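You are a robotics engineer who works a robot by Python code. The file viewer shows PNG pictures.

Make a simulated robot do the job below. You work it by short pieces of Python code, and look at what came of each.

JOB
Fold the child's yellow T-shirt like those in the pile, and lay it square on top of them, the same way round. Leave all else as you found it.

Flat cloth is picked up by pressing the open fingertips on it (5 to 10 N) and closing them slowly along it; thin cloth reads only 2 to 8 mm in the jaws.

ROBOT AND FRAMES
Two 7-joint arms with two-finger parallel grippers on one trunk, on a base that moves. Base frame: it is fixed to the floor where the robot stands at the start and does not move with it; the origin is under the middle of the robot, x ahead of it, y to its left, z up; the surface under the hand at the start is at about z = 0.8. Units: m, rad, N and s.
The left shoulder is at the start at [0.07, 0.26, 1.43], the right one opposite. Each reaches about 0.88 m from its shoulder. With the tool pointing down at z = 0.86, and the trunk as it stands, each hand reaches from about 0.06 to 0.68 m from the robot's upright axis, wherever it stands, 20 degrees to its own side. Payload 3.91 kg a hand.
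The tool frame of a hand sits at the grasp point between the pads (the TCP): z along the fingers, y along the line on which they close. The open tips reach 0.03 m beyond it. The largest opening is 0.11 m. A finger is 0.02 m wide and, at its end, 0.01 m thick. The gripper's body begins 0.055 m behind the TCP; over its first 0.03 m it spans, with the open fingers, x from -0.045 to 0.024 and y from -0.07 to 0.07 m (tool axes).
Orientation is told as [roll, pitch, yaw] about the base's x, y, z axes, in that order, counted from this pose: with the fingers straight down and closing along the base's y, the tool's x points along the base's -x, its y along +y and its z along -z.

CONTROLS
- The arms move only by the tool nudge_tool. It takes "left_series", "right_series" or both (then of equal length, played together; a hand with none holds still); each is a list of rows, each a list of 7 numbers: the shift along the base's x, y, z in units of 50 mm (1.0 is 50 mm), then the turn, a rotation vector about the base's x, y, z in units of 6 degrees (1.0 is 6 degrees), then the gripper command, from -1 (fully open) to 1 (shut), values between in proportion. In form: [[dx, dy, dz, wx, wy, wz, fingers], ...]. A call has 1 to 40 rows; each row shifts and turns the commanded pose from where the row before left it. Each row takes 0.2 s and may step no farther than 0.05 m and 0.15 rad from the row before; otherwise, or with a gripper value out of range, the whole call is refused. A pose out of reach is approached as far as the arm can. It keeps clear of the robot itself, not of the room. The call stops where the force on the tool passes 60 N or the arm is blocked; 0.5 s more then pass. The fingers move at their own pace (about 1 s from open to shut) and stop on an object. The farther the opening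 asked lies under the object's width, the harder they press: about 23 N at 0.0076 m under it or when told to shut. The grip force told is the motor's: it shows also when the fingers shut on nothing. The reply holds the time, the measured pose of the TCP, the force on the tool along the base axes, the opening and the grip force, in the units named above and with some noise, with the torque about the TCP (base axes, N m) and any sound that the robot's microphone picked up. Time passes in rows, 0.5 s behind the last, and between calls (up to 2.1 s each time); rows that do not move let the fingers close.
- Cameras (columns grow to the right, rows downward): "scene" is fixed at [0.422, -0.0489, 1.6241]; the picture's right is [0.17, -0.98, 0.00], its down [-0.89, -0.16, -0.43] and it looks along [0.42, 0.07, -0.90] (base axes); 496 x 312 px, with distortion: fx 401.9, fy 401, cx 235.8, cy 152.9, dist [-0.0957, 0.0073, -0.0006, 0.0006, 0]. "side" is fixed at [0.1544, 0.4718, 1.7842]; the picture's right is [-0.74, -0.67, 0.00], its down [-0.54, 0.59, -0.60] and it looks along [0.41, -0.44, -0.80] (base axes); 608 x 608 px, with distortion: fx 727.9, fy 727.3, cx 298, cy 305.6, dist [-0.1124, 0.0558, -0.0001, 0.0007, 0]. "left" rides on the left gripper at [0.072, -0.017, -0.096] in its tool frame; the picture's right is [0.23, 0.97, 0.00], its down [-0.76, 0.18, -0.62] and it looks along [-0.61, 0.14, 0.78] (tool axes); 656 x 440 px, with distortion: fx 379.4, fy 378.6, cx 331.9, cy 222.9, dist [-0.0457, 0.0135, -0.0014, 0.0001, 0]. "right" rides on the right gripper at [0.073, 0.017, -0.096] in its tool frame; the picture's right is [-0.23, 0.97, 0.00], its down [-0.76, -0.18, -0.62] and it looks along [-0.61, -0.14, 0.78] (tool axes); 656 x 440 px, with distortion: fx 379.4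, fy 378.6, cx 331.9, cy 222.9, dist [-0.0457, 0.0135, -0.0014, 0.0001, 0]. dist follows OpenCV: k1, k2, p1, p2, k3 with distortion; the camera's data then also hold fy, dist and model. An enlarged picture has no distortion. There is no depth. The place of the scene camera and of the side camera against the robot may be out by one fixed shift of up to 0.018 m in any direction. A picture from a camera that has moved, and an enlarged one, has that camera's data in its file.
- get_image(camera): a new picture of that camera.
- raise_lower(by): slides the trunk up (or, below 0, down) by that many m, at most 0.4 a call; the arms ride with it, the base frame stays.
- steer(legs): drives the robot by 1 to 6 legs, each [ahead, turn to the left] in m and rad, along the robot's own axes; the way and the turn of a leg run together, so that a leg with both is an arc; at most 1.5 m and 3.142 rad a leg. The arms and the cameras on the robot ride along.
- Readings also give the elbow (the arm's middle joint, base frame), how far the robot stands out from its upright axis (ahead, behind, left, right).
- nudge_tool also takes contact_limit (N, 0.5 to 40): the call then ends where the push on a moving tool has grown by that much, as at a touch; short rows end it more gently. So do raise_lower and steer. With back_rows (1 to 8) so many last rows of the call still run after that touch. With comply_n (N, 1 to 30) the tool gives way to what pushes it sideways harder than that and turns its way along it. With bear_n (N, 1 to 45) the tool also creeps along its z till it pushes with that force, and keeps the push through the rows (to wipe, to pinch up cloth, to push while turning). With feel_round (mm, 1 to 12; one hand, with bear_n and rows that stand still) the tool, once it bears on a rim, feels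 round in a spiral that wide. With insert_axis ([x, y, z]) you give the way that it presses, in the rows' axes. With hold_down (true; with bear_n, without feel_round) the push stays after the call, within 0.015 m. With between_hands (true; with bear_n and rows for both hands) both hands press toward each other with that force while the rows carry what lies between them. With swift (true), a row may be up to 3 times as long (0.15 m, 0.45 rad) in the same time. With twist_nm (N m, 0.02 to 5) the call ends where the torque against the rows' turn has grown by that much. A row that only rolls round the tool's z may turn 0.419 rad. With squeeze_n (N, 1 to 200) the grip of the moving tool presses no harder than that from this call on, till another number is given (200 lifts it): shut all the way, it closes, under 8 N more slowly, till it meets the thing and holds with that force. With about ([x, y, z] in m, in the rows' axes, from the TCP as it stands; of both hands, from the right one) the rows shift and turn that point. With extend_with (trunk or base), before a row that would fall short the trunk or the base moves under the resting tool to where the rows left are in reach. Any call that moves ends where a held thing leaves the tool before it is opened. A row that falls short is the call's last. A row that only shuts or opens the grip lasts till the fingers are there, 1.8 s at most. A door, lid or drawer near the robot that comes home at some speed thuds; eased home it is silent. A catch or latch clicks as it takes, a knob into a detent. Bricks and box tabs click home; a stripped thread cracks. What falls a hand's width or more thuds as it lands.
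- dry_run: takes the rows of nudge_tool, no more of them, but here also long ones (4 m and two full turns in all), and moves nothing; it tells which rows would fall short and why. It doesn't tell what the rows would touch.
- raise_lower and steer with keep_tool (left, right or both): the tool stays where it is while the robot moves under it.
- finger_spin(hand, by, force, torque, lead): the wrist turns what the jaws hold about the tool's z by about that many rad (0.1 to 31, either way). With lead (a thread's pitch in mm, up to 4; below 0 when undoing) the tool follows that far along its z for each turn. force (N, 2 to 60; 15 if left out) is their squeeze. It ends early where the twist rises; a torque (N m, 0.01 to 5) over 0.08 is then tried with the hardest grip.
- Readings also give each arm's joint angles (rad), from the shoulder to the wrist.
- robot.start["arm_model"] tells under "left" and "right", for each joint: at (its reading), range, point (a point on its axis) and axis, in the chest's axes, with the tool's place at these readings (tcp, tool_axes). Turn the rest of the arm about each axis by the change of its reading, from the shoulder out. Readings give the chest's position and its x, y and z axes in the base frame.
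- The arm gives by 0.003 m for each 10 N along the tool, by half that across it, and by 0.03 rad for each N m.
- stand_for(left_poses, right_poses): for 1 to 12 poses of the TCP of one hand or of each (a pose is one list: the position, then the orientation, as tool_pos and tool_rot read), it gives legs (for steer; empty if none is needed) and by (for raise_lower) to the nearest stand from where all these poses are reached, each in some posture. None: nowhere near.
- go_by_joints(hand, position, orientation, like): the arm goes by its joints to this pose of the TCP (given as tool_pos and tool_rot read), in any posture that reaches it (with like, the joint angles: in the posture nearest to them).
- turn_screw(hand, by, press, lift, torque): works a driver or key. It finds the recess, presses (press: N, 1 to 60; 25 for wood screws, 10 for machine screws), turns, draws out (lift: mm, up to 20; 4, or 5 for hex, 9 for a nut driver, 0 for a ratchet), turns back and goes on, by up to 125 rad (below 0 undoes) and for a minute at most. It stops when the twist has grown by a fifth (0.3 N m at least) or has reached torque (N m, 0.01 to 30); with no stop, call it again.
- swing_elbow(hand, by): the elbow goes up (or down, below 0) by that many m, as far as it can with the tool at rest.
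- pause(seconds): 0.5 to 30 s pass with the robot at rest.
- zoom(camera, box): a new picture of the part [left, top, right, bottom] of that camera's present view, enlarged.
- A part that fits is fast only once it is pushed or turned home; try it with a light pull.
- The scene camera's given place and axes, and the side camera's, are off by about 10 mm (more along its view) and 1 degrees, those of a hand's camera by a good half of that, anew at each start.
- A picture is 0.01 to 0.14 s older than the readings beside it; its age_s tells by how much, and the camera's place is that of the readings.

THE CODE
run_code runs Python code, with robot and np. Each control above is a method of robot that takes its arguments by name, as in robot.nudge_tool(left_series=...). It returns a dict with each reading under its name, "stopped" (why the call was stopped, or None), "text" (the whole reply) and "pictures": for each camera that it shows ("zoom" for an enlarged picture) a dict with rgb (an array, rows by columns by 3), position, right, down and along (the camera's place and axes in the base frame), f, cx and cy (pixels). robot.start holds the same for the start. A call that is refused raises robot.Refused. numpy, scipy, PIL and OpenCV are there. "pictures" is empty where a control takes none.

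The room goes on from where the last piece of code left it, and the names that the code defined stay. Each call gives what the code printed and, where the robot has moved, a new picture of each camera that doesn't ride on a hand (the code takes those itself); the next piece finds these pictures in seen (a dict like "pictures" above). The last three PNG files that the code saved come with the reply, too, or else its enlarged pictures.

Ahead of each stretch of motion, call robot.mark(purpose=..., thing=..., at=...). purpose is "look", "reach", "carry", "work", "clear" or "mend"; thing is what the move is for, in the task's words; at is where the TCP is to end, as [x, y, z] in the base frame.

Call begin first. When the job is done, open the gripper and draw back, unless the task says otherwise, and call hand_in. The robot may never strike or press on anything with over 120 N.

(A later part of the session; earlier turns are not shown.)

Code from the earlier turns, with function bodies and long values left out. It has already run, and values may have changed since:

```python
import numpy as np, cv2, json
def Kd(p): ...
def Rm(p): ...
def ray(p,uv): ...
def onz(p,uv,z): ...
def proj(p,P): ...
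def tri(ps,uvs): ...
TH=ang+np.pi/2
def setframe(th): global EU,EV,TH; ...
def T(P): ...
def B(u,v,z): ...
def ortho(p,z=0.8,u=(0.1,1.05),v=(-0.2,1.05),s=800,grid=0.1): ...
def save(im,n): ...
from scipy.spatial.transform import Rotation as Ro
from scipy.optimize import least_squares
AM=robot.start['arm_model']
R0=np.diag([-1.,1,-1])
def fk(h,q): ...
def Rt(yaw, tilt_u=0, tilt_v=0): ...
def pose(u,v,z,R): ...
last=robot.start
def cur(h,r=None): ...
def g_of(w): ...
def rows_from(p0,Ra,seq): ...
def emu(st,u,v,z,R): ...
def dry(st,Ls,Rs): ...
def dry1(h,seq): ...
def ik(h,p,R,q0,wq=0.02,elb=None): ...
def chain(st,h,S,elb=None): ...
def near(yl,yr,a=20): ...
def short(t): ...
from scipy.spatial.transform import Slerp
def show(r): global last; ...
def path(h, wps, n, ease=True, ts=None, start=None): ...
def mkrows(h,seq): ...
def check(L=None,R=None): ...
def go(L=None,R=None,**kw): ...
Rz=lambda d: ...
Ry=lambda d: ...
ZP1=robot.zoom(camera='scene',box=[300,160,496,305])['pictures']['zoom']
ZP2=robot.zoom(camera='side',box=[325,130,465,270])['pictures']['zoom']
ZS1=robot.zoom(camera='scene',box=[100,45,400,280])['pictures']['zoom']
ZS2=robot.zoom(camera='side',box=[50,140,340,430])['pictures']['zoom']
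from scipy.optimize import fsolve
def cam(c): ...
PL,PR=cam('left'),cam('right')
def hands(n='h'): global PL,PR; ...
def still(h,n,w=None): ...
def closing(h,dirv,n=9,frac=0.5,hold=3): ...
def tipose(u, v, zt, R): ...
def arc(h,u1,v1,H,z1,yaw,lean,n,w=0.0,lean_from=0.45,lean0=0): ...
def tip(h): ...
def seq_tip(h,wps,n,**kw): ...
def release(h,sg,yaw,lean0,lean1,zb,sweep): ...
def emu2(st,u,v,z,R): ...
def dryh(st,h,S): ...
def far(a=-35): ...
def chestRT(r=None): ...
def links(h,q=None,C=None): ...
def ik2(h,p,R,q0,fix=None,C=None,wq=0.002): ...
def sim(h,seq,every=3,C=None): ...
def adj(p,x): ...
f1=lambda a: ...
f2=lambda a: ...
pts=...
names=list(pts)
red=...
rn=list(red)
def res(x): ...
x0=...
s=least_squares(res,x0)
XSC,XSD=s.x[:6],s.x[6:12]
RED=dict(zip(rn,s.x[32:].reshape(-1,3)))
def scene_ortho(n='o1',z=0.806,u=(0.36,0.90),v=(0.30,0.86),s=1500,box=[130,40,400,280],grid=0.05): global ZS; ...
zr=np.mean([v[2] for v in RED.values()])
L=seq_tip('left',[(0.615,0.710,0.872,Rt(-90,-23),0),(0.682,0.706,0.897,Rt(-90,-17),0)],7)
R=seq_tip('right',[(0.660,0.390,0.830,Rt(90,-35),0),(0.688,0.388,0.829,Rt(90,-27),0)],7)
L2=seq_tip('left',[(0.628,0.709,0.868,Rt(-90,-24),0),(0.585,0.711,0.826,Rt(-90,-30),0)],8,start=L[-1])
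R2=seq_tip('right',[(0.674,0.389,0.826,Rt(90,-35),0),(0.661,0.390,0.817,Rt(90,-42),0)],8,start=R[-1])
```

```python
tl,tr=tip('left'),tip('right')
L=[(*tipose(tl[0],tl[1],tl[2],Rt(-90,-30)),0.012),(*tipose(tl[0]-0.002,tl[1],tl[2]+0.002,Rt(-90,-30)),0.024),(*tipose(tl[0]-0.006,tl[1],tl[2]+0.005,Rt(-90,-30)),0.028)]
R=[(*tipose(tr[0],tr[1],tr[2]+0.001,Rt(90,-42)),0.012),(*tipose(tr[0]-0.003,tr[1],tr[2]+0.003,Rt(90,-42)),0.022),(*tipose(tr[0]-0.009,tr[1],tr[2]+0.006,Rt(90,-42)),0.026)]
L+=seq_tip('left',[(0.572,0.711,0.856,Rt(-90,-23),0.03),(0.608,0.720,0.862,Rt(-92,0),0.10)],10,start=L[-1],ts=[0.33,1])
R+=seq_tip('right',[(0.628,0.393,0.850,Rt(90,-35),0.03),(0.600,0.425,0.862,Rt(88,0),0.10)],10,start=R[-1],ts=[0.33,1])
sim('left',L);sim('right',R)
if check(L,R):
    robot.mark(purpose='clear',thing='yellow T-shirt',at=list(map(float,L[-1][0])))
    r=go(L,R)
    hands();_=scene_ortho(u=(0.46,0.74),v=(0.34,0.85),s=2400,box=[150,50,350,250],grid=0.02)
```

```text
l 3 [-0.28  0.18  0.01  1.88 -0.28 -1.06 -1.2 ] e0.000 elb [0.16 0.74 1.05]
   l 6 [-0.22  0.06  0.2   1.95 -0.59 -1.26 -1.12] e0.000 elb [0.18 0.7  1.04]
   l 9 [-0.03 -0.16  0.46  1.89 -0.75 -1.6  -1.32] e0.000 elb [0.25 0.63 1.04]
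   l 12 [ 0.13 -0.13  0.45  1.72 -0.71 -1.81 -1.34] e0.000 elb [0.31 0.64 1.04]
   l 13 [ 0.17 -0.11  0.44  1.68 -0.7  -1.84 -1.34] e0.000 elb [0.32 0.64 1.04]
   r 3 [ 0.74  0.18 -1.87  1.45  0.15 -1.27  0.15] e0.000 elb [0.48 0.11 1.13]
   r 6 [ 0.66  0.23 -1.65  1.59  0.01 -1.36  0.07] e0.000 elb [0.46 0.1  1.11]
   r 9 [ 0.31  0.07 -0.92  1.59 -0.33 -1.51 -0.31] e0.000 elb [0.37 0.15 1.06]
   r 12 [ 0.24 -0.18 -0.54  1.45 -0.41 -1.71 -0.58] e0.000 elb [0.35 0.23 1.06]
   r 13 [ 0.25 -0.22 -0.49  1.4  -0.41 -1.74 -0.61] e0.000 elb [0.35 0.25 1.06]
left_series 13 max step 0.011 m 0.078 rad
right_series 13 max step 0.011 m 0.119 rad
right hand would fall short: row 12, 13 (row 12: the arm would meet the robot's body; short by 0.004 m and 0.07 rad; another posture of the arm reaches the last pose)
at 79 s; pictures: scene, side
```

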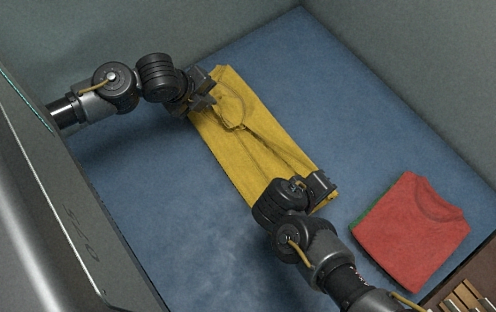

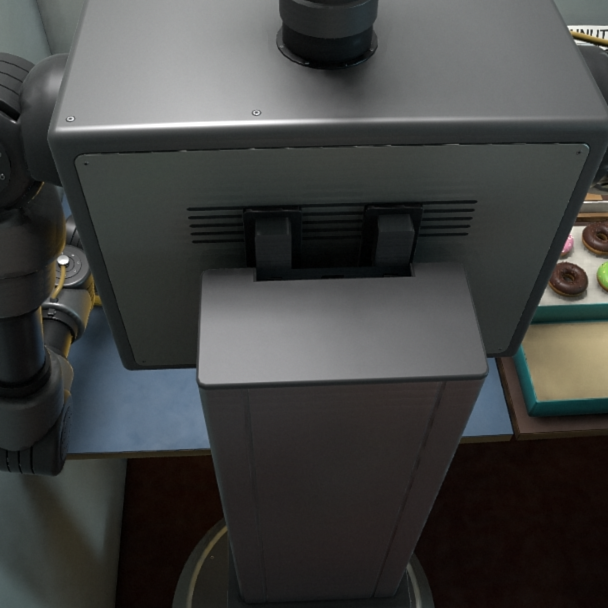

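```python
def Cof(su,sv,sh,cz): return Ro.from_euler('z',TH+np.radians(sh)).as_matrix(),B(su,sv,cz)
def family(h,p,R,C,q2min=-0.13):
    out=[];sg=1
    for q3 in np.arange(-2.0,0.8,0.2):
        best=None
        for q5 in (-0.6,0.0,0.6):
            q0=np.array([0.3,0.1,q3,1.3,q5,-1.4,0.0])
            # choose joint 7 to match first
            c=[]
            for q7 in np.arange(-2.8,2.9,0.7):
                q0[6]=q7;c.append((np.linalg.norm(fk(h,q0)[1]-C[0].T@R.as_matrix()@R0),q7))
            q0[6]=min(c)[1]
            q,e=ik2(h,p,R,q0,fix=(2,q3),C=C)
            if e<0.005 and abs(q[2]-q3)<0.02 and q[1]>q2min: out.append(q)
    U=[]
    for q in out:
        if not any(np.abs(q-u).max()<0.05 for u in U): U.append(q)
    return U
def slide_pose(s,D=98,c1=(0.582,0.438),aL=0.125,aR=0.17):
    ph=np.radians(88+D*s);k=np.clip((s-0.15)/0.85,0,1);k=k*k*(3-2*k)*0.5+0.5*k
    c=np.array([0.604,0.595])*(1-k)+np.array(c1)*k;d=np.array([np.cos(ph),np.sin(ph)])
    return (c+aL*d,-92+D*s),(c-aR*d,88+D*s),c,d
for cz in (1.41,1.34):
  C=Cof(0.167,0.412,0,cz)
  for s_ in (0,0.5,1.0):
    l,r_,c,d=slide_pose(s_)
    for h,(uv,yw) in (('left',l),('right',r_)):
        F=family(h,B(*uv,0.836),Rt(yw),C)
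        print(cz,s_,h,np.round(uv,3),len(F))
        for q in F[::max(1,len(F)//3)]: print('     ',np.round(q,2),np.round(links(h,q,C)[1][3],2))
```

```text
1.41 0 left [0.608 0.72 ] 11
      [ 1.12  0.63 -2.    1.49 -0.84 -0.31  0.78] [0.52 0.87 1.26]
      [ 0.81  0.68 -1.4   1.43 -1.12 -0.51  0.55] [0.47 0.89 1.2 ]
      [ 0.52  0.58 -0.8   1.37 -1.37 -0.79  0.32] [0.42 0.86 1.14]
      [ 0.09  0.    0.2   1.55 -0.26 -1.64 -1.55] [0.3  0.68 1.04]
1.41 0 right [0.598 0.425] 7
      [ 1.08 -0.13 -2.    1.09 -1.03 -0.28  1.29] [0.56 0.23 1.22]
      [ 0.91 -0.07 -1.6   1.03 -1.21 -0.57  1.04] [0.53 0.21 1.18]
      [ 0.73 -0.07 -1.2   0.98 -1.3  -0.89  0.79] [0.5  0.21 1.14]
      [ 0.55 -0.11 -0.8   1.   -1.27 -1.24  0.47] [0.45 0.22 1.1 ]
1.41 0.5 left [0.504 0.619] 9
      [ 1.02  0.5  -2.    1.78 -0.95 -0.61  2.01] [0.52 0.83 1.22]
      [ 0.66  0.56 -1.4   1.74 -1.29 -0.79  1.81] [0.45 0.85 1.15]
      [-0.14  0.11 -0.4   1.82  0.55 -1.66 -0.88] [0.21 0.7  1.03]
1.41 0.5 right [0.72  0.418] 0
1.41 1.0 left [0.458 0.425] 4
      [ 0.12  0.   -1.2   1.58  1.16 -1.7   0.14] [0.29 0.64 1.04]
      [ 0.03  0.04 -1.    1.67  0.49 -1.66  0.62] [0.26 0.66 1.03]
      [-0.03  0.01 -0.8   1.68 -0.13 -1.66  1.03] [0.25 0.65 1.03]
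      [-0.04 -0.06 -0.6   1.64 -0.76 -1.67  1.46] [0.25 0.63 1.03]
1.41 1.0 right [0.751 0.456] 0
1.34 0 left [0.608 0.72 ] 10
      [ 1.26  0.7  -2.    1.7  -0.97 -0.31  0.92] [0.53 0.9  1.23]
      [ 0.92  0.74 -1.4   1.65 -1.3  -0.48  0.76] [0.48 0.91 1.16]
      [ 0.13  0.18 -0.2   1.73  0.68 -1.89 -2.08] [0.32 0.73 0.97]
      [ 0.15 -0.12  0.4   1.74 -0.57 -1.88 -1.45] [0.32 0.64 0.97]
1.34 0 right [0.598 0.425] 3
      [ 1.24 -0.1  -2.    1.35 -1.12 -0.23  1.5 ] [0.59 0.22 1.21]
      [ 1.14 -0.06 -1.8   1.31 -1.26 -0.37  1.39] [0.57 0.2  1.18]
      [ 1.03 -0.04 -1.6   1.27 -1.39 -0.51  1.3 ] [0.56 0.2  1.15]
1.34 0.5 left [0.504 0.619] 10
      [ 1.16  0.52 -2.    2.01 -1.12 -0.58  2.25] [0.55 0.84 1.19]
      [ 0.28  0.48 -1.2   1.98  1.43 -2.01 -0.96] [0.35 0.82 1.01]
      [-0.04  0.28 -0.6   2.03  0.67 -1.9  -0.76] [0.25 0.76 0.97]
      [-0.17 -0.1   0.    2.04 -0.34 -1.88 -0.45] [0.2  0.63 0.96]
1.34 0.5 right [0.72  0.418] 0
1.34 1.0 left [0.458 0.425] 5
      [ 0.31  0.11 -1.4   1.84  1.01 -1.95  0.52] [0.36 0.68 0.98]
      [ 0.18  0.1  -1.2   1.87  0.66 -1.91  0.66] [0.32 0.68 0.97]
      [ 0.07  0.06 -1.    1.89  0.3  -1.89  0.82] [0.28 0.67 0.96]
      [-0.02 -0.01 -0.8   1.89 -0.08 -1.88  0.98] [0.25 0.65 0.96]
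      [-0.1  -0.11 -0.6   1.88 -0.47 -1.89  1.15] [0.23 0.61 0.97]
1.34 1.0 right [0.751 0.456] 0
at 79 s; pictures: none, as the robot has not moved
```

```python
def ik3(h,p,R,q0,C,wq=0.02):
    Rc,pc=C;m=AM[h];lo,hi=np.array(m['range']).T
    pl=Rc.T@(p-pc);Rd=Rc.T@R.as_matrix()@R0
    def f(q):
        t,Rr,pts=fk(h,q)
        return np.concatenate([(t-pl)*10,Ro.from_matrix(Rr@Rd.T).as_rotvec()*2,wq*(q-q0),[0.15*max(0,-0.10-q[1]),0.1*max(0,abs(q[4])-1.2)]])
    s=least_squares(f,np.clip(q0,lo+1e-3,hi-1e-3),bounds=(lo,hi))
    return s.x,np.linalg.norm(s.fun[:6])
def sim3(h,seq,C,q=None,every=1,pr=True):
    q=np.array(last[h+'_joint angles']) if q is None else q
    for i,s in enumerate(seq):
        q,e=ik3(h,s[0],s[1],q,C)
        if pr and (i%every==every-1 or i==len(seq)-1):
            t,pts=links(h,q,C);print('  ',h[0],i+1,np.round(t,2),np.round(q,2),'e%.3f'%e,'elb',np.round(pts[3],2))
    return q
HD=7.0
def RB(x,y,hd=HD,o=(0.167,0.412)):
    a=np.radians(hd);return o[0]+x*np.cos(a)-y*np.sin(a),o[1]+x*np.sin(a)+y*np.cos(a)
def Rr2(yaw,fwd=0,side=0,hd=HD):
    a=TH+np.radians(hd);ex=np.array([np.cos(a),np.sin(a),0]);ey=np.array([-np.sin(a),np.cos(a),0])
    return Ro.from_rotvec(ey*np.radians(fwd))*Ro.from_rotvec(-ex*np.radians(side))*Ro.from_euler('z',a+np.radians(yaw))
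C0=np.array([0.604,0.597]);C1=np.array(RB(0.395,0.0))
def rigid(s,D=99):
    k=np.clip((s-0.1)/0.9,0,1);k=k*k*(3-2*k)*0.6+0.4*k
    c=C0*(1-k)+C1*k;a=np.radians(D*s);M=np.array([[np.cos(a),-np.sin(a)],[np.sin(a),np.cos(a)]])
    return lambda p:c+M@(np.array(p)-C0),D*s
for s_ in np.linspace(0,1,6):
    f,a=rigid(s_);print(round(s_,1),'hem corners',np.round(f((0.512,0.38)),3),np.round(f((0.686,0.372)),3),'collar',np.round(f((0.69,0.80)),3),np.round(f((0.667,0.815)),3),np.round(f((0.532,0.807)),3))
C=Cof(0.167,0.412,HD,1.385)
SL=[];SR=[]
for s_ in np.linspace(0,1,9):
    f,a=rigid(s_)
    Rl=Rt(-92+a);Rl=Ro.from_rotvec(Rl.apply([0,1,0])*np.radians(-15*min(1,s_*2)))*Rl
    SL.append(tipose(*f((0.61,0.722)),0.805,Rl));SR.append(tipose(*f((0.53,0.415)),0.807,Rt(-2+a)))
ql=sim3('left',SL,C);qr=sim3('right',SR,C)
fold=[(0.577,0.805,0),(0.54,0.865,-14),(0.48,0.925,-28),(0.41,0.95,-36),(0.34,0.925,-38),(0.28,0.875,-38),(0.225,0.83,-38)]
ql=sim3('left',[tipose(*RB(0.40,0.04),0.85,Rr2(-45,-12))]+[tipose(*RB(x,0.07),z,Rr2(-90,l,8)) for x,z,l in fold],C,ql)
qr=sim3('right',[tipose(*RB(x,-0.07),z,Rr2(90,l,-8)) for x,z,l in fold],C,qr)
```

```text
0.0 hem corners [0.512 0.38 ] [0.686 0.372] collar [0.69 0.8 ] [0.667 0.815] [0.532 0.807]
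0.2 hem corners [0.588 0.353] [0.754 0.404] collar [0.613 0.808] [0.587 0.815] [0.462 0.761]
0.4 hem corners [0.658 0.332] [0.798 0.436] collar [0.528 0.769] [0.501 0.766] [0.402 0.673]
0.6 hem corners [0.718 0.329] [0.814 0.475] collar [0.447 0.696] [0.423 0.684] [0.361 0.564]
0.8 hem corners [0.762 0.352] [0.803 0.521] collar [0.383 0.605] [0.364 0.585] [0.347 0.451]
1.0 hem corners [0.788 0.403] [0.768 0.576] collar [0.345 0.513] [0.334 0.488] [0.363 0.356]
   l 1 [0.61 0.72 0.83] [ 0.18 -0.02  0.09  1.51 -0.33 -1.7  -1.48] e0.000 elb [0.3  0.68 1.02]
   l 2 [0.58 0.72 0.83] [ 0.11 -0.08  0.18  1.61 -0.26 -1.71 -1.42] e0.000 elb [0.28 0.66 1.01]
   l 3 [0.55 0.7  0.83] [ 0.01 -0.13  0.16  1.73 -0.02 -1.7  -1.44] e0.000 elb [0.24 0.64 1.01]
   l 4 [0.52 0.67 0.83] [-0.11 -0.15  0.02  1.84  0.37 -1.64 -1.5 ] e0.001 elb [0.2  0.62 1.01]
   l 5 [0.49 0.63 0.83] [-0.22 -0.2  -0.12  1.92  0.73 -1.53 -1.55] e0.003 elb [0.16 0.6  1.02]
   l 6 [0.46 0.58 0.83] [-0.28 -0.11 -0.43  1.95  0.98 -1.41 -1.28] e0.000 elb [0.14 0.62 1.02]
   l 7 [0.44 0.53 0.83] [-0.27 -0.13 -0.67  1.9   1.34 -1.26 -1.2 ] e0.005 elb [0.14 0.6  1.02]
   l 8 [0.43 0.49 0.83] [-0.29 -0.22 -0.77  1.82  1.44 -1.09 -1.02] e0.005 elb [0.14 0.56 1.03]
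   l 9 [0.43 0.45 0.83] [-0.3  -0.33 -0.81  1.71  1.47 -0.96 -0.79] e0.006 elb [0.14 0.53 1.04]
   r 1 [0.53 0.42 0.84] [ 0.14  0.01 -0.91  1.63  0.71 -1.75  0.36] e0.000 elb [0.34 0.19 1.01]
   r 2 [0.57 0.4  0.84] [ 0.15 -0.03 -0.74  1.57  0.59 -1.73  0.1 ] e0.000 elb [0.34 0.2  1.02]
   r 3 [0.61 0.39 0.84] [ 0.19 -0.05 -0.6   1.51  0.46 -1.71 -0.13] e0.000 elb [0.36 0.21 1.02]
   r 4 [0.64 0.37 0.84] [ 0.23 -0.08 -0.47  1.43  0.33 -1.68 -0.34] e0.000 elb [0.38 0.22 1.03]
   r 5 [0.68 0.36 0.84] [ 0.29 -0.1  -0.37  1.34  0.2  -1.65 -0.53] e0.000 elb [0.4  0.23 1.03]
   r 6 [0.7  0.36 0.84] [ 0.36 -0.11 -0.3   1.24  0.07 -1.61 -0.67] e0.000 elb [0.42 0.23 1.04]
   r 7 [0.72 0.37 0.84] [ 0.43 -0.13 -0.27  1.12 -0.08 -1.57 -0.76] e0.000 elb [0.44 0.24 1.06]
   r 8 [0.74 0.39 0.84] [ 0.51 -0.14 -0.26  0.99 -0.26 -1.52 -0.8 ] e0.000 elb [0.47 0.25 1.07]
   r 9 [0.75 0.42 0.84] [ 0.62 -0.15 -0.31  0.8  -0.46 -1.42 -0.77] e0.000 elb [0.5  0.26 1.1 ]
   l 1 [0.55 0.5  0.88] [ 0.35  0.11 -1.25  1.72  1.11 -1.75 -0.64] e0.001 elb [0.34 0.71 1.03]
   l 2 [0.73 0.56 0.83] [ 0.53 -0.2  -0.11  0.93 -0.16 -1.45 -1.21] e0.001 elb [0.43 0.63 1.08]
   l 3 [0.69 0.55 0.89] [ 0.27 -0.14 -0.26  1.52 -0.2  -1.54 -1.11] e0.000 elb [0.34 0.63 1.03]
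   l 4 [0.62 0.54 0.95] [ 0.13  0.1  -0.57  1.96 -0.16 -1.54 -0.85] e0.000 elb [0.28 0.71 1.01]
   l 5 [0.55 0.53 0.97] [ 0.32  0.41 -1.05  2.2  -0.43 -1.58 -0.05] e0.002 elb [0.32 0.82 1.05]
   l 6 [0.48 0.52 0.95] [ 0.48  0.43 -1.42  2.25 -0.8  -1.7   0.65] e0.001 elb [0.36 0.83 1.07]
   l 7 [0.42 0.52 0.9 ] [ 0.56  0.34 -1.75  2.15 -1.   -1.79  1.14] e0.001 elb [0.38 0.8  1.07]
   l 8 [0.36 0.51 0.85] [ 0.55  0.23 -2.    2.01 -1.07 -1.86  1.45] e0.000 elb [0.38 0.76 1.06]
   r 1 [0.75 0.41 0.83] [ 0.6  -0.12 -0.17  0.82 -0.67 -1.36 -0.7 ] e0.000 elb [0.5  0.24 1.09]
   r 2 [0.7  0.4  0.89] [ 0.32 -0.11 -0.18  1.46 -0.79 -1.52 -0.59] e0.000 elb [0.41 0.23 1.04]
   r 3 [0.64 0.4  0.95] [ 0.14  0.01 -0.37  1.94 -0.79 -1.55 -0.43] e0.000 elb [0.35 0.18 1.01]
   r 4 [0.57 0.39 0.97] [ 0.15  0.23 -0.68  2.19 -0.96 -1.6   0.09] e0.001 elb [0.35 0.1  1.02]
   r 5 [0.5  0.38 0.95] [ 0.25  0.35 -1.05  2.25 -1.2  -1.71  0.69] e0.001 elb [0.38 0.07 1.03]
   r 6 [0.44 0.37 0.9 ] [ 0.44  0.35 -1.58  2.14 -1.22 -1.81  1.18] e0.001 elb [0.43 0.08 1.05]
   r 7 [0.38 0.36 0.85] [ 0.49  0.25 -1.91  2.   -1.21 -1.88  1.49] e0.000 elb [0.44 0.12 1.05]
at 79 s; pictures: none, as the robot has not moved
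```

```python
def dense(wps,n=4):
    out=[]
    for a,b in zip(wps[:-1],wps[1:]):
        S=Slerp([0,1],Ro.concatenate([a[1],b[1]]))
        for s in np.arange(1,n+1)/n: out.append((a[0]*(1-s)+b[0]*s,S(s)))
    return [wps[0]]+out
for cz,side in ((1.40,8),(1.40,0)):
    C=Cof(0.167,0.412,HD,cz);print('chest',cz,'side',side)
    SL=[];SR=[]
    for s_ in np.linspace(0,1,9):
        f,a=rigid(s_);SL.append(tipose(*f((0.61,0.722)),0.805,Rt(-92+a)))
    ql=sim3('left',dense(SL,2),C,every=4)
    for name,fold in (('arms only',[(0.577,0.805,0),(0.54,0.86,-8),(0.48,0.91,-14),(0.41,0.93,-18),(0.34,0.91,-18),(0.28,0.87,-18),(0.225,0.83,-18)]),('base backs 0.17',[(0.577,0.805,0),(0.545,0.86,-10),(0.49,0.92,-22),(0.44,0.88,-28),(0.395,0.83,-32)])):
        print(name)
        q=sim3('left',dense([SL[-1],tipose(*RB(0.33,0.03),0.84,Rr2(-25,-8)),tipose(*RB(0.5,0.07),0.845,Rr2(-75,-8,side)),tipose(*RB(0.577,0.07),0.805,Rr2(-90,0,side))]),C,ql,every=4)
        q=sim3('left',dense([tipose(*RB(x,0.07),z,Rr2(-90,l,side)) for x,z,l in fold])[1:],C,q,every=4)
```

```text
chest 1.4 side 8
   l 4 [0.57 0.71 0.83] [ 0.06 -0.02  0.03  1.61 -0.21 -1.67 -1.22] e0.000 elb [0.26 0.68 1.02]
   l 8 [0.51 0.64 0.83] [-0.1   0.02 -0.23  1.78 -0.   -1.69 -0.74] e0.000 elb [0.2  0.68 1.02]
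   l 12 [0.46 0.55 0.83] [-0.11  0.11 -0.65  1.83  0.2  -1.68 -0.08] e0.000 elb [0.19 0.7  1.02]
   l 16 [0.44 0.47 0.83] [ 0.    0.08 -1.01  1.75  0.39 -1.69  0.52] e0.000 elb [0.22 0.68 1.02]
   l 17 [0.43 0.45 0.83] [ 0.03  0.05 -1.07  1.71  0.44 -1.69  0.64] e0.000 elb [0.23 0.67 1.02]
arms only
   l 4 [0.47 0.47 0.86] [ 0.09  0.11 -1.04  1.8   0.31 -1.71  0.41] e0.000 elb [0.25 0.7  1.02]
   l 8 [0.61 0.53 0.87] [ 0.12 -0.1  -0.39  1.61 -0.14 -1.58 -0.56] e0.000 elb [0.28 0.64 1.03]
   l 12 [0.71 0.55 0.84] [ 0.5  -0.12 -0.18  0.97 -0.67 -1.39 -0.63] e0.000 elb [0.42 0.65 1.09]
   l 13 [0.73 0.56 0.83] [ 0.63 -0.11 -0.22  0.73 -0.65 -1.28 -0.69] e0.000 elb [0.45 0.66 1.11]
   l 4 [0.69 0.55 0.89] [ 0.42 -0.12 -0.13  1.26 -1.02 -1.5  -0.39] e0.000 elb [0.39 0.65 1.07]
   l 8 [0.63 0.54 0.94] [ 0.13 -0.16 -0.23  1.79 -0.39 -1.69 -0.97] e0.001 elb [0.29 0.62 1.03]
   l 12 [0.56 0.53 0.96] [-0.02 -0.04 -0.43  2.06 -0.28 -1.72 -0.91] e0.000 elb [0.23 0.66 1.02]
   l 16 [0.49 0.53 0.94] [-0.12  0.12 -0.59  2.16 -0.33 -1.66 -0.66] e0.000 elb [0.18 0.71 1.02]
   l 20 [0.43 0.52 0.9 ] [-0.01  0.38 -0.97  2.14 -0.44 -1.54 -0.12] e0.000 elb [0.21 0.8  1.04]
   l 24 [0.37 0.51 0.86] [ 0.43  0.45 -1.7   2.08 -0.43 -1.46  0.56] e0.001 elb [0.33 0.83 1.08]
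base backs 0.17
   l 4 [0.47 0.47 0.86] [ 0.09  0.11 -1.04  1.8   0.31 -1.71  0.41] e0.000 elb [0.25 0.7  1.02]
   l 8 [0.61 0.53 0.87] [ 0.12 -0.1  -0.39  1.61 -0.14 -1.58 -0.56] e0.000 elb [0.28 0.64 1.03]
   l 12 [0.71 0.55 0.84] [ 0.5  -0.12 -0.18  0.97 -0.67 -1.39 -0.63] e0.000 elb [0.42 0.65 1.09]
   l 13 [0.73 0.56 0.83] [ 0.63 -0.11 -0.22  0.73 -0.65 -1.28 -0.69] e0.000 elb [0.45 0.66 1.11]
   l 4 [0.69 0.55 0.89] [ 0.39 -0.11 -0.17  1.31 -0.88 -1.48 -0.5 ] e0.000 elb [0.38 0.65 1.06]
   l 8 [0.63 0.54 0.95] [ 0.16 -0.11 -0.2   1.81 -0.92 -1.59 -0.48] e0.000 elb [0.3  0.64 1.03]
   l 12 [0.58 0.54 0.91] [ 0.26  0.33 -0.89  1.89 -0.52 -1.35 -0.12] e0.000 elb [0.3  0.79 1.05]
   l 16 [0.53 0.53 0.86] [ 0.58  0.45 -1.73  1.85  0.2  -1.25 -0.06] e0.000 elb [0.38 0.84 1.1 ]
chest 1.4 side 0
   l 4 [0.57 0.71 0.83] [ 0.06 -0.02  0.03  1.61 -0.21 -1.67 -1.22] e0.000 elb [0.26 0.68 1.02]
   l 8 [0.51 0.64 0.83] [-0.1   0.02 -0.23  1.78 -0.   -1.69 -0.74] e0.000 elb [0.2  0.68 1.02]
   l 12 [0.46 0.55 0.83] [-0.11  0.11 -0.65  1.83  0.2  -1.68 -0.08] e0.000 elb [0.19 0.7  1.02]
   l 16 [0.44 0.47 0.83] [ 0.    0.08 -1.01  1.75  0.39 -1.69  0.52] e0.000 elb [0.22 0.68 1.02]
   l 17 [0.43 0.45 0.83] [ 0.03  0.05 -1.07  1.71  0.44 -1.69  0.64] e0.000 elb [0.23 0.67 1.02]
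arms only
   l 4 [0.47 0.47 0.86] [ 0.09  0.11 -1.04  1.8   0.31 -1.71  0.41] e0.000 elb [0.25 0.7  1.02]
   l 8 [0.61 0.53 0.87] [ 0.19 -0.04 -0.55  1.58 -0.08 -1.64 -0.45] e0.000 elb [0.31 0.66 1.03]
   l 12 [0.71 0.55 0.84] [ 0.51 -0.13 -0.33  0.98 -0.42 -1.46 -0.74] e0.000 elb [0.42 0.65 1.09]
   l 13 [0.73 0.55 0.84] [ 0.65 -0.14 -0.36  0.72 -0.5  -1.34 -0.72] e0.000 elb [0.46 0.65 1.12]
   l 4 [0.69 0.55 0.89] [ 0.41 -0.1  -0.32  1.29 -0.68 -1.59 -0.56] e0.000 elb [0.39 0.65 1.07]
   l 8 [0.63 0.54 0.94] [ 0.21 -0.1  -0.35  1.73 -0.61 -1.77 -0.63] e0.000 elb [0.31 0.64 1.04]
   l 12 [0.56 0.53 0.96] [ 0.05 -0.05 -0.45  2.01 -0.63 -1.84 -0.52] e0.000 elb [0.25 0.65 1.02]
   l 16 [0.49 0.52 0.94] [-0.06  0.07 -0.6   2.11 -0.68 -1.82 -0.32] e0.000 elb [0.21 0.69 1.02]
   l 20 [0.43 0.51 0.9 ] [-0.04  0.23 -0.85  2.09 -0.79 -1.73  0.08] e0.000 elb [0.2  0.74 1.03]
   l 24 [0.37 0.51 0.86] [ 0.11  0.33 -1.22  2.02 -0.89 -1.67  0.55] e0.000 elb [0.24 0.78 1.04]
base backs 0.17
   l 4 [0.47 0.47 0.86] [ 0.09  0.11 -1.04  1.8   0.31 -1.71  0.41] e0.000 elb [0.25 0.7  1.02]
   l 8 [0.61 0.53 0.87] [ 0.19 -0.04 -0.55  1.58 -0.08 -1.64 -0.45] e0.000 elb [0.31 0.66 1.03]
   l 12 [0.71 0.55 0.84] [ 0.51 -0.13 -0.33  0.98 -0.42 -1.46 -0.74] e0.000 elb [0.42 0.65 1.09]
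   l 13 [0.73 0.55 0.84] [ 0.65 -0.14 -0.36  0.72 -0.5  -1.34 -0.72] e0.000 elb [0.46 0.65 1.12]
   l 4 [0.69 0.55 0.89] [ 0.41 -0.08 -0.36  1.31 -0.63 -1.55 -0.57] e0.000 elb [0.39 0.66 1.07]
   l 8 [0.63 0.54 0.95] [ 0.23  0.01 -0.49  1.79 -0.65 -1.67 -0.44] e0.000 elb [0.32 0.68 1.04]
   l 12 [0.58 0.53 0.91] [ 0.33  0.29 -0.99  1.85 -0.53 -1.52 -0.02] e0.000 elb [0.33 0.78 1.06]
   l 16 [0.53 0.53 0.86] [ 0.64  0.36 -1.69  1.81 -0.27 -1.43  0.38] e0.000 elb [0.4  0.81 1.1 ]
at 79 s; pictures: none, as the robot has not moved
```

```python
ST=(0.15,0.28,17.0)
C1=np.array(RB(0.41,0.0,ST[2],ST[:2]));DD=180+ST[2]-88
def rigid(s):
    k=np.clip((s-0.1)/0.9,0,1);k=k*k*(3-2*k)*0.6+0.4*k
    c=C0*(1-k)+C1*k;a=np.radians(DD*s);M=np.array([[np.cos(a),-np.sin(a)],[np.sin(a),np.cos(a)]])
    return lambda p:c+M@(np.array(p)-C0),DD*s
for s_ in np.linspace(0,1,6):
    f,a=rigid(s_);print(round(s_,1),'hem corners',np.round(f((0.512,0.38)),3),np.round(f((0.686,0.372)),3),'collar',np.round(f((0.69,0.80)),3),np.round(f((0.532,0.807)),3))
C=Cof(*ST,1.385);SL=[];SR=[]
for s_ in np.linspace(0,1,9):
    f,a=rigid(s_);SL.append(tipose(*f((0.61,0.722)),0.805,Rt(-92+a)));SR.append(tipose(*f((0.53,0.415)),0.807,Rt(-2+a)))
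ql=sim3('left',dense(SL,2),C,every=4);qr=sim3('right',dense(SR,2),C,every=4)
for q in family('right',*SR[0],C): print(np.round(q,2))
tl,tr=tip('left'),tip('right')
L=[(*tipose(tl[0],tl[1],tl[2],Rt(-90,-30)),0.012),(*tipose(tl[0]-0.002,tl[1],tl[2]+0.002,Rt(-90,-30)),0.024),(*tipose(tl[0]-0.006,tl[1],tl[2]+0.005,Rt(-90,-30)),0.028)]
R=[(*tipose(tr[0],tr[1],tr[2]+0.001,Rt(90,-42)),0.012),(*tipose(tr[0]-0.003,tr[1],tr[2]+0.003,Rt(90,-42)),0.022),(*tipose(tr[0]-0.009,tr[1],tr[2]+0.006,Rt(90,-42)),0.026)]
L+=seq_tip('left',[(0.578,0.708,0.860,Rt(-90,-24),0.03),(0.70,0.665,0.90,Rt(-100,-10),0.10)],17,start=L[-1],ts=[0.22,1])
R+=seq_tip('right',[(0.630,0.388,0.855,Rt(84,-38),0.03),(0.61,0.35,0.895,Rt(35,-28),0.04),(0.60,0.33,0.91,Rt(-10,-20),0.045)],17,start=R[-1],ts=[0.22,0.6,1])
sim('left',L);sim('right',R);check(L,R)
```

```text
0.0 hem corners [0.512 0.38 ] [0.686 0.372] collar [0.69 0.8 ] [0.532 0.807]
0.2 hem corners [0.595 0.349] [0.76  0.406] collar [0.604 0.805] [0.455 0.752]
0.4 hem corners [0.669 0.319] [0.801 0.434] collar [0.508 0.746] [0.389 0.642]
0.6 hem corners [0.728 0.31 ] [0.807 0.465] collar [0.42  0.647] [0.348 0.506]
0.8 hem corners [0.765 0.33 ] [0.781 0.503] collar [0.354 0.528] [0.339 0.371]
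1.0 hem corners [0.777 0.384] [0.728 0.551] collar [0.322 0.415] [0.367 0.263]
   l 4 [0.56 0.7  0.83] [ 0.3   0.01  0.12  1.35 -0.29 -1.65 -1.37] e0.000 elb [0.27 0.6  1.03]
   l 8 [0.5  0.62 0.83] [ 0.05 -0.02 -0.08  1.67 -0.07 -1.72 -0.92] e0.000 elb [0.19 0.56 1.01]
   l 12 [0.44 0.5  0.83] [-0.07  0.07 -0.52  1.83  0.14 -1.73 -0.21] e0.000 elb [0.14 0.56 1.01]
   l 16 [0.42 0.39 0.83] [ 0.02  0.07 -0.95  1.77  0.33 -1.74  0.51] e0.000 elb [0.16 0.56 1.01]
   l 17 [0.42 0.36 0.83] [ 0.05  0.04 -1.03  1.74  0.38 -1.74  0.66] e0.000 elb [0.18 0.55 1.01]
   r 4 [0.59 0.39 0.84] [ 0.26 -0.16 -0.58  1.34  0.21 -1.65  0.36] e0.000 elb [0.39 0.16 1.03]
   r 8 [0.67 0.35 0.84] [ 0.36 -0.14 -0.33  1.22 -0.16 -1.61  0.02] e0.000 elb [0.43 0.16 1.05]
   r 12 [0.72 0.34 0.84] [ 0.51 -0.1  -0.23  1.01 -0.49 -1.52 -0.24] e0.000 elb [0.48 0.16 1.07]
   r 16 [0.74 0.37 0.84] [ 0.69 -0.11 -0.34  0.7  -0.63 -1.35 -0.49] e0.000 elb [0.53 0.18 1.12]
   r 17 [0.74 0.39 0.84] [ 0.76 -0.13 -0.41  0.57 -0.67 -1.26 -0.54] e0.000 elb [0.54 0.19 1.13]
[ 0.82 -0.05 -1.4   1.18 -1.41 -0.76  3.  ]
   l 3 [-0.28  0.18  0.01  1.88 -0.28 -1.06 -1.2 ] e0.000 elb [0.16 0.74 1.05]
   l 6 [-0.24  0.12  0.11  1.94 -0.47 -1.2  -1.13] e0.000 elb [0.17 0.72 1.04]
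   l 9 [-0.15 -0.06  0.33  1.96 -0.73 -1.39 -1.19] e0.000 elb [0.21 0.66 1.03]
   l 12 [-0.02 -0.15  0.41  1.94 -0.78 -1.56 -1.3 ] e0.000 elb [0.25 0.63 1.04]
   l 15 [ 0.11 -0.14  0.36  1.83 -0.77 -1.68 -1.3 ] e0.000 elb [0.3  0.63 1.04]
   l 18 [ 0.24 -0.1   0.28  1.67 -0.75 -1.72 -1.26] e0.000 elb [0.35 0.64 1.05]
   l 20 [ 0.29 -0.08  0.23  1.58 -0.73 -1.72 -1.24] e0.000 elb [0.37 0.65 1.06]
   r 3 [ 0.74  0.18 -1.87  1.45  0.15 -1.27  0.15] e0.000 elb [0.48 0.11 1.13]
   r 6 [ 0.71  0.21 -1.78  1.55  0.12 -1.34  0.14] e0.000 elb [0.47 0.1  1.12]
   r 9 [ 0.61  0.26 -1.58  1.68  0.15 -1.43  0.18] e0.000 elb [0.45 0.08 1.1 ]
   r 12 [ 0.42  0.3  -1.3   1.82  0.29 -1.52  0.28] e0.000 elb [0.39 0.07 1.08]
   r 15 [ 0.34  0.27 -1.16  1.88  0.44 -1.6   0.43] e0.000 elb [0.37 0.08 1.06]
   r 18 [ 0.3   0.25 -1.1   1.89  0.56 -1.66  0.58] e0.000 elb [0.36 0.08 1.06]
   r 20 [ 0.29  0.24 -1.07  1.89  0.61 -1.68  0.64] e0.000 elb [0.36 0.09 1.06]
left_series 20 max step 0.016 m 0.030 rad
right_series 20 max step 0.013 m 0.177 rad
every row is in reach
at 79 s; pictures: scene, side
```

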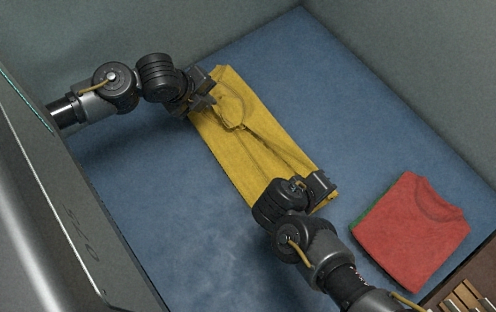

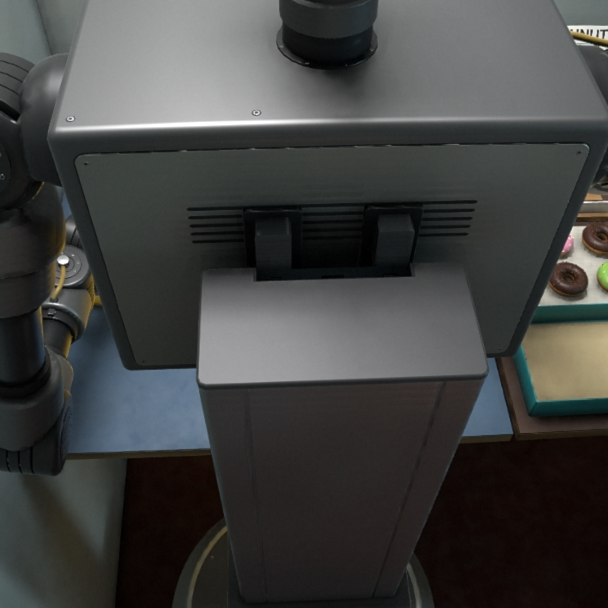

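```python
L=L[:3];R=R[:3]
L+=seq_tip('left',[(0.578,0.708,0.860,Rt(-90,-24),0.03),(0.70,0.645,0.90,Rt(-104,-10),0.10)],19,start=L[-1],ts=[0.22,1])
R+=seq_tip('right',[(0.630,0.388,0.855,Rt(82,-38),0.03),(0.60,0.355,0.895,Rt(35,-27),0.04),(0.575,0.345,0.91,Rt(-12,-18),0.045)],19,start=R[-1],ts=[0.2,0.62,1])
if check(L,R):
    robot.mark(purpose='clear',thing='yellow T-shirt',at=list(map(float,L[-1][0])))
    r=go(L[:8],R[:8])
    if r['stopped'] is None and T(r['left_elbow'])[1]<0.75: r=go(L[8:],R[8:])
    hands();_=scene_ortho(u=(0.46,0.74),v=(0.34,0.85),s=2400,box=[150,50,350,250],grid=0.02)
```

```text
left_series 22 max step 0.015 m 0.031 rad
right_series 22 max step 0.010 m 0.143 rad
every row is in reach
t 81.7 stopped None base [0.4091, 0.173, -0.787] chest z 1.4116
  l uvz [0.5658 0.708  0.8869] yaw -90.1 dir [ 0.41 -0.   -0.91] w 0.0304 gF 0.1 F [ 1.4  0.4 -2.8] elb [0.19 0.7  1.03] q [-0.19  0.05  0.23  1.95 -0.7  -1.3  -1.06]
  r uvz [0.6112 0.3865 0.8786] yaw 83.1 dir [ 0.61  0.   -0.79] w 0.03 gF 0.0 F [-0.6  1.6 -1.2] elb [0.46 0.09 1.12] q [ 0.67  0.24 -1.69  1.63  0.12 -1.38  0.15]
   ["left joints allow a turn about the tool's z of: [3.316, -1.047]", "right joints allow a turn about the tool's z of: [3.665, -5.061]", 'stops so far: 1']
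t 85.2 stopped None base [0.4091, 0.173, -0.787] chest z 1.4116
  l uvz [0.6947 0.6457 0.9294] yaw -103.8 dir [ 0.18  0.   -0.98] w 0.1004 gF 0.1 F [ 1.8  1.1 -2.6] elb [0.38 0.64 1.06] q [ 0.31 -0.09  0.23  1.56 -0.88 -1.73 -1.15]
  r uvz [0.5656 0.346  0.9387] yaw -12.7 dir [ 0.31  0.   -0.95] w 0.045 gF 0.0 F [0.1 0.6 0.1] elb [0.36 0.09 1.06] q [ 0.31  0.23 -1.14  1.92  0.61 -1.73  0.77]
   ["left joints allow a turn about the tool's z of: [2.269, -5.76]", "right joints allow a turn about the tool's z of: [2.443, -4.538]", 'stops so far: 1']
at 85 s; pictures: scene, side, h.png, o1.png
```

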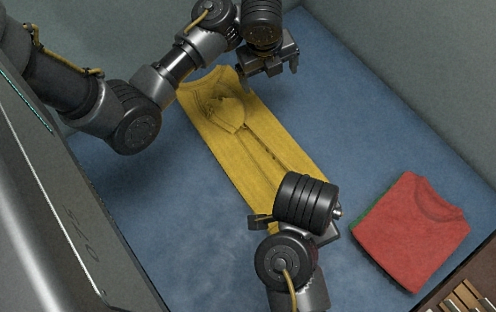

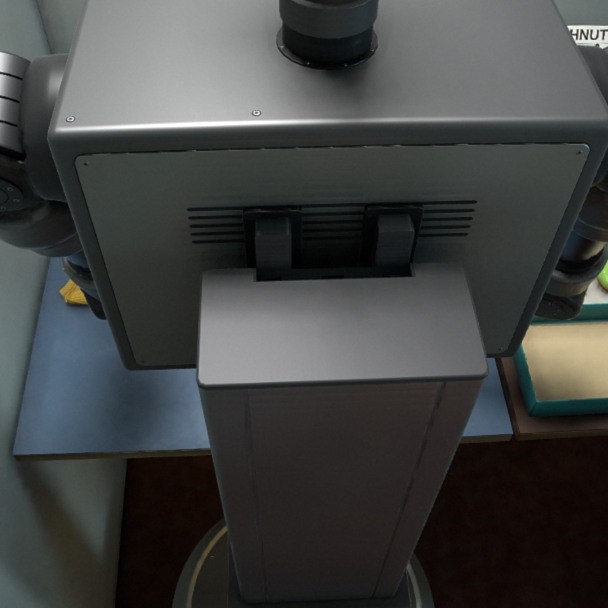

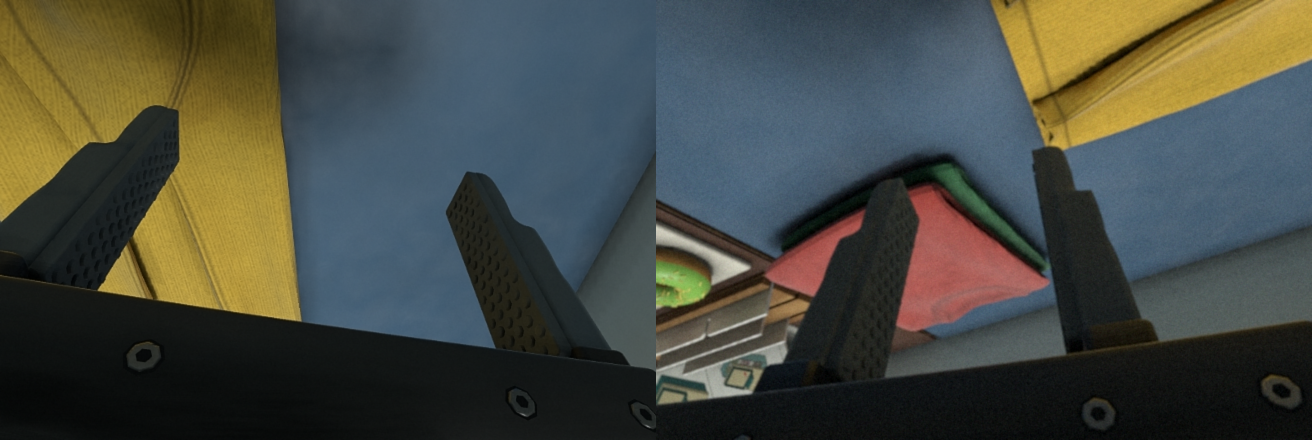

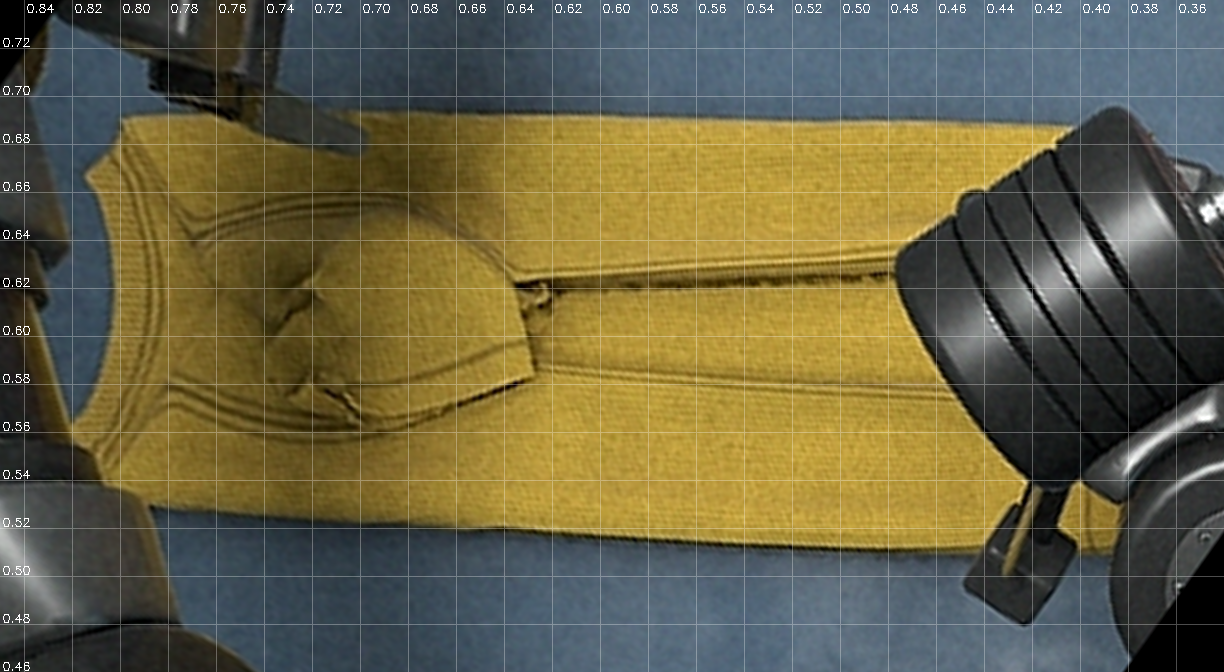

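```python
def base():
    b=last['robot x, y, heading'];t=T([b[0],b[1],0]);return t[0],t[1],np.degrees(b[2]-TH)
def endpose(st,legs):
    u,v,h=st[0],st[1],np.radians(st[2])
    for d,a in legs:
        ch=d if abs(a)<1e-6 else 2*d/a*np.sin(a/2)
        u+=ch*np.cos(h+a/2);v+=ch*np.sin(h+a/2);h+=a
    return np.array([u,v,np.degrees(h)])
b0=base();a1=np.radians(-42-b0[2]);a2=np.radians(62)
mk=lambda x:[[float(x[0]),0.0],[0.0,float(a1)],[float(x[1]),0.0],[0.04,float(a2)]]
x=fsolve(lambda x:endpose(b0,mk(x))[:2]-[0.15,0.29],[-0.15,0.18]);legs=mk(x);print(legs,endpose(b0,legs))
robot.mark(purpose='reach',thing='yellow T-shirt',at=list(map(float,B(0.566,0.69,0.93))))
r=show(robot.steer(legs=legs));print(base())
hands();_=scene_ortho(u=(0.46,0.74),v=(0.34,0.85),s=2400,box=[150,50,350,250],grid=0.02)
```

```text
[[-0.18163754868838264, 0.0], [0.0, -0.7314364492350667], [0.17131546037917497, 0.0], [0.04, 1.0821041362364843]] [ 0.15  0.29 20.  ]
t 92.6 stopped None base [0.31, 0.0982, -0.426] chest z 1.4116
  l uvz [0.5648 0.6944 0.9293] yaw -83.3 dir [ 0.17  0.06 -0.98] w 0.1004 gF 0.1 F [ 1.1  1.5 -2.8] elb [0.27 0.58 1.06] q [ 0.31 -0.09  0.23  1.56 -0.88 -1.73 -1.15]
  r uvz [0.5493 0.3683 0.9392] yaw 7.8 dir [ 0.29  0.11 -0.95] w 0.045 gF 0.0 F [0.1 1.1 0.2] elb [0.44 0.06 1.06] q [ 0.3   0.23 -1.14  1.92  0.61 -1.73  0.76]
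   ['stops so far: 1']
(np.float64(0.14976521625531078), np.float64(0.28864098808034866), np.float64(20.59199792742693))
at 93 s; pictures: scene, side, h.png, o1.png
```

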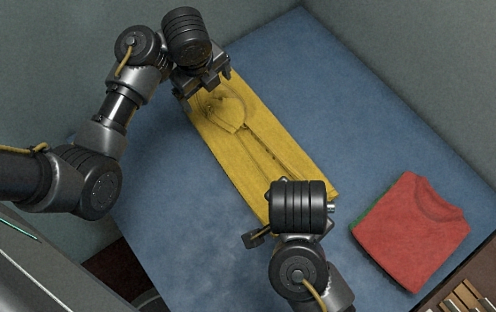

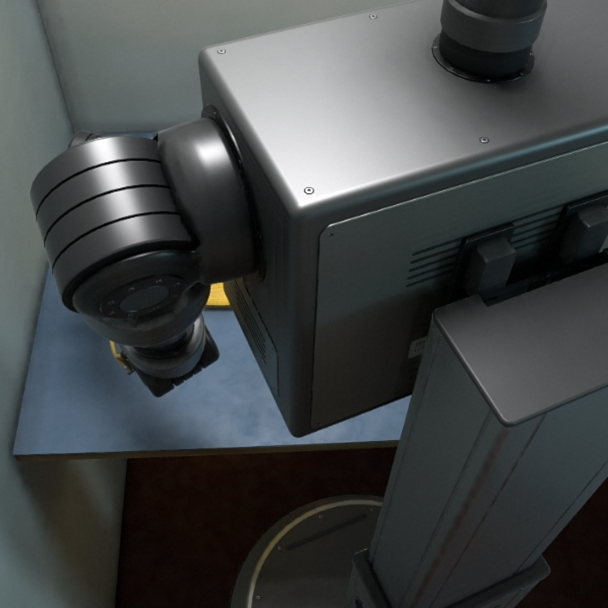

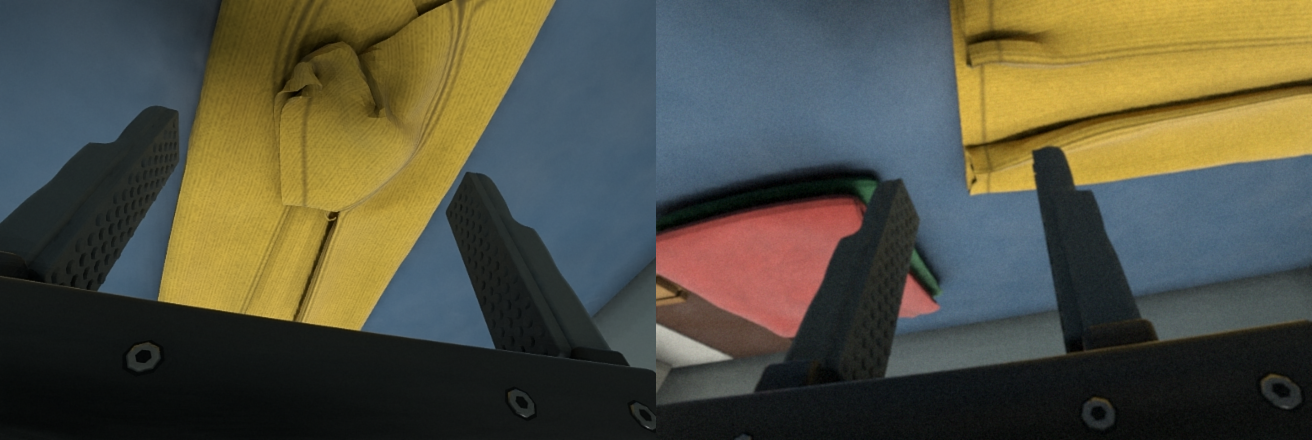

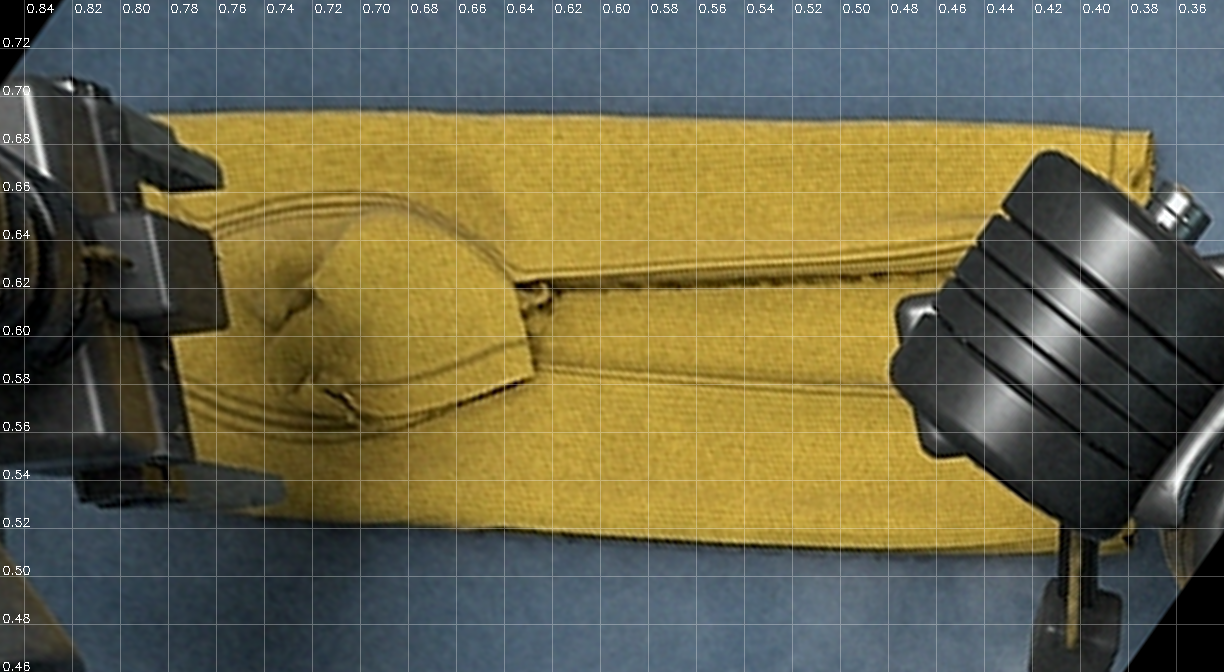

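```python
ST=base();C1=np.array(RB(0.395,0.0,ST[2],ST[:2]));DD=180+ST[2]-88
def rigid(s):
    k=np.clip((s-0.12)/0.88,0,1);k=k*k*(3-2*k)*0.35+0.65*k**1.25
    ku=s*s*(3-2*s)*0.3+0.7*s
    c=C0+(C1-C0)*np.array([ku,k]);a=np.radians(DD*s);M=np.array([[np.cos(a),-np.sin(a)],[np.sin(a),np.cos(a)]])
    return lambda p:c+M@(np.array(p)-C0),DD*s
for s_ in np.linspace(0,1,9):
    f,a=rigid(s_);print(round(s_,2),'hem corners',np.round(f((0.512,0.38)),3),np.round(f((0.686,0.372)),3),'collar',np.round(f((0.69,0.80)),3),np.round(f((0.532,0.807)),3))
L=seq_tip('left',[(0.600,0.716,0.86,Rt(-89,-3),0.108),(0.612,0.722,0.822,Rt(-92),0.11)],8)
R=seq_tip('right',[(0.533,0.398,0.86,Rt(0,-4),0.04),(0.528,0.404,0.822,Rt(-3),0.04)],8)
C=chestRT();sim3('left',L,C,every=4);sim3('right',R,C,every=4)
if check(L,R):
    robot.mark(purpose='reach',thing='yellow T-shirt',at=list(map(float,B(0.528,0.404,0.835))))
    r=go(L,R);hands()
    save(np.hstack([ortho(PL,z=0.806,u=(0.48,0.74),v=(0.56,0.82),s=2300,grid=0.02),ortho(PR,z=0.806,u=(0.46,0.72),v=(0.30,0.56),s=2300,grid=0.02)]),'o2')
```

```text
0.0 hem corners [0.512 0.38 ] [0.686 0.372] collar [0.69 0.8 ] [0.532 0.807]
0.12 hem corners [0.559 0.364] [0.73  0.399] collar [0.63  0.815] [0.475 0.783]
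0.25 hem corners [0.607 0.349] [0.764 0.424] collar [0.565 0.803] [0.423 0.735]
0.38 hem corners [0.652 0.339] [0.786 0.45 ] collar [0.501 0.77 ] [0.379 0.669]
0.5 hem corners [0.691 0.338] [0.794 0.478] collar [0.441 0.719] [0.347 0.591]
0.62 hem corners [0.723 0.346] [0.789 0.507] collar [0.387 0.655] [0.328 0.509]
0.75 hem corners [0.745 0.364] [0.77  0.537] collar [0.345 0.582] [0.322 0.425]
0.88 hem corners [0.756 0.391] [0.738 0.564] collar [0.315 0.505] [0.331 0.348]
1.0 hem corners [0.755 0.426] [0.696 0.59 ] collar [0.299 0.429] [0.353 0.28 ]
   l 4 [0.6  0.71 0.9 ] [ 0.45 -0.    0.15  1.22 -0.84 -1.62 -1.2 ] e0.000 elb [0.3  0.63 1.08]
   l 8 [0.61 0.72 0.85] [ 0.57  0.08 -0.05  0.89 -0.7  -1.42 -1.26] e0.000 elb [0.33 0.66 1.11]
   r 4 [0.53 0.39 0.91] [ 0.26  0.08 -1.02  1.73  0.63 -1.79  0.7 ] e0.000 elb [0.41 0.11 1.05]
   r 8 [0.53 0.4  0.85] [ 0.17 -0.09 -0.79  1.47  0.62 -1.67  0.59] e0.000 elb [0.37 0.15 1.05]
left_series 8 max step 0.015 m 0.045 rad
right_series 8 max step 0.016 m 0.065 rad
every row is in reach
t 95.5 stopped None base [0.31, 0.0982, -0.428] chest z 1.4116
  l uvz [0.6114 0.7229 0.8515] yaw -91.9 dir [-0.  0. -1.] w 0.1084 gF 0.1 F [ 1.   1.7 -2.1] elb [0.33 0.67 1.11] q [ 0.57  0.08 -0.06  0.88 -0.72 -1.42 -1.24]
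  r uvz [0.5279 0.4045 0.8522] yaw -3.0 dir [ 0.  0. -1.] w 0.0408 gF 0.1 F [-0.4 -0.1 -0.1] elb [0.37 0.15 1.05] q [ 0.17 -0.09 -0.79  1.47  0.63 -1.67  0.58]
   ["left joints allow a turn about the tool's z of: [3.665, -6.283]", "right joints allow a turn about the tool's z of: [1.047, -3.142]", 'stops so far: 1']
at 96 s; pictures: scene, side, h.png, o2.png
```

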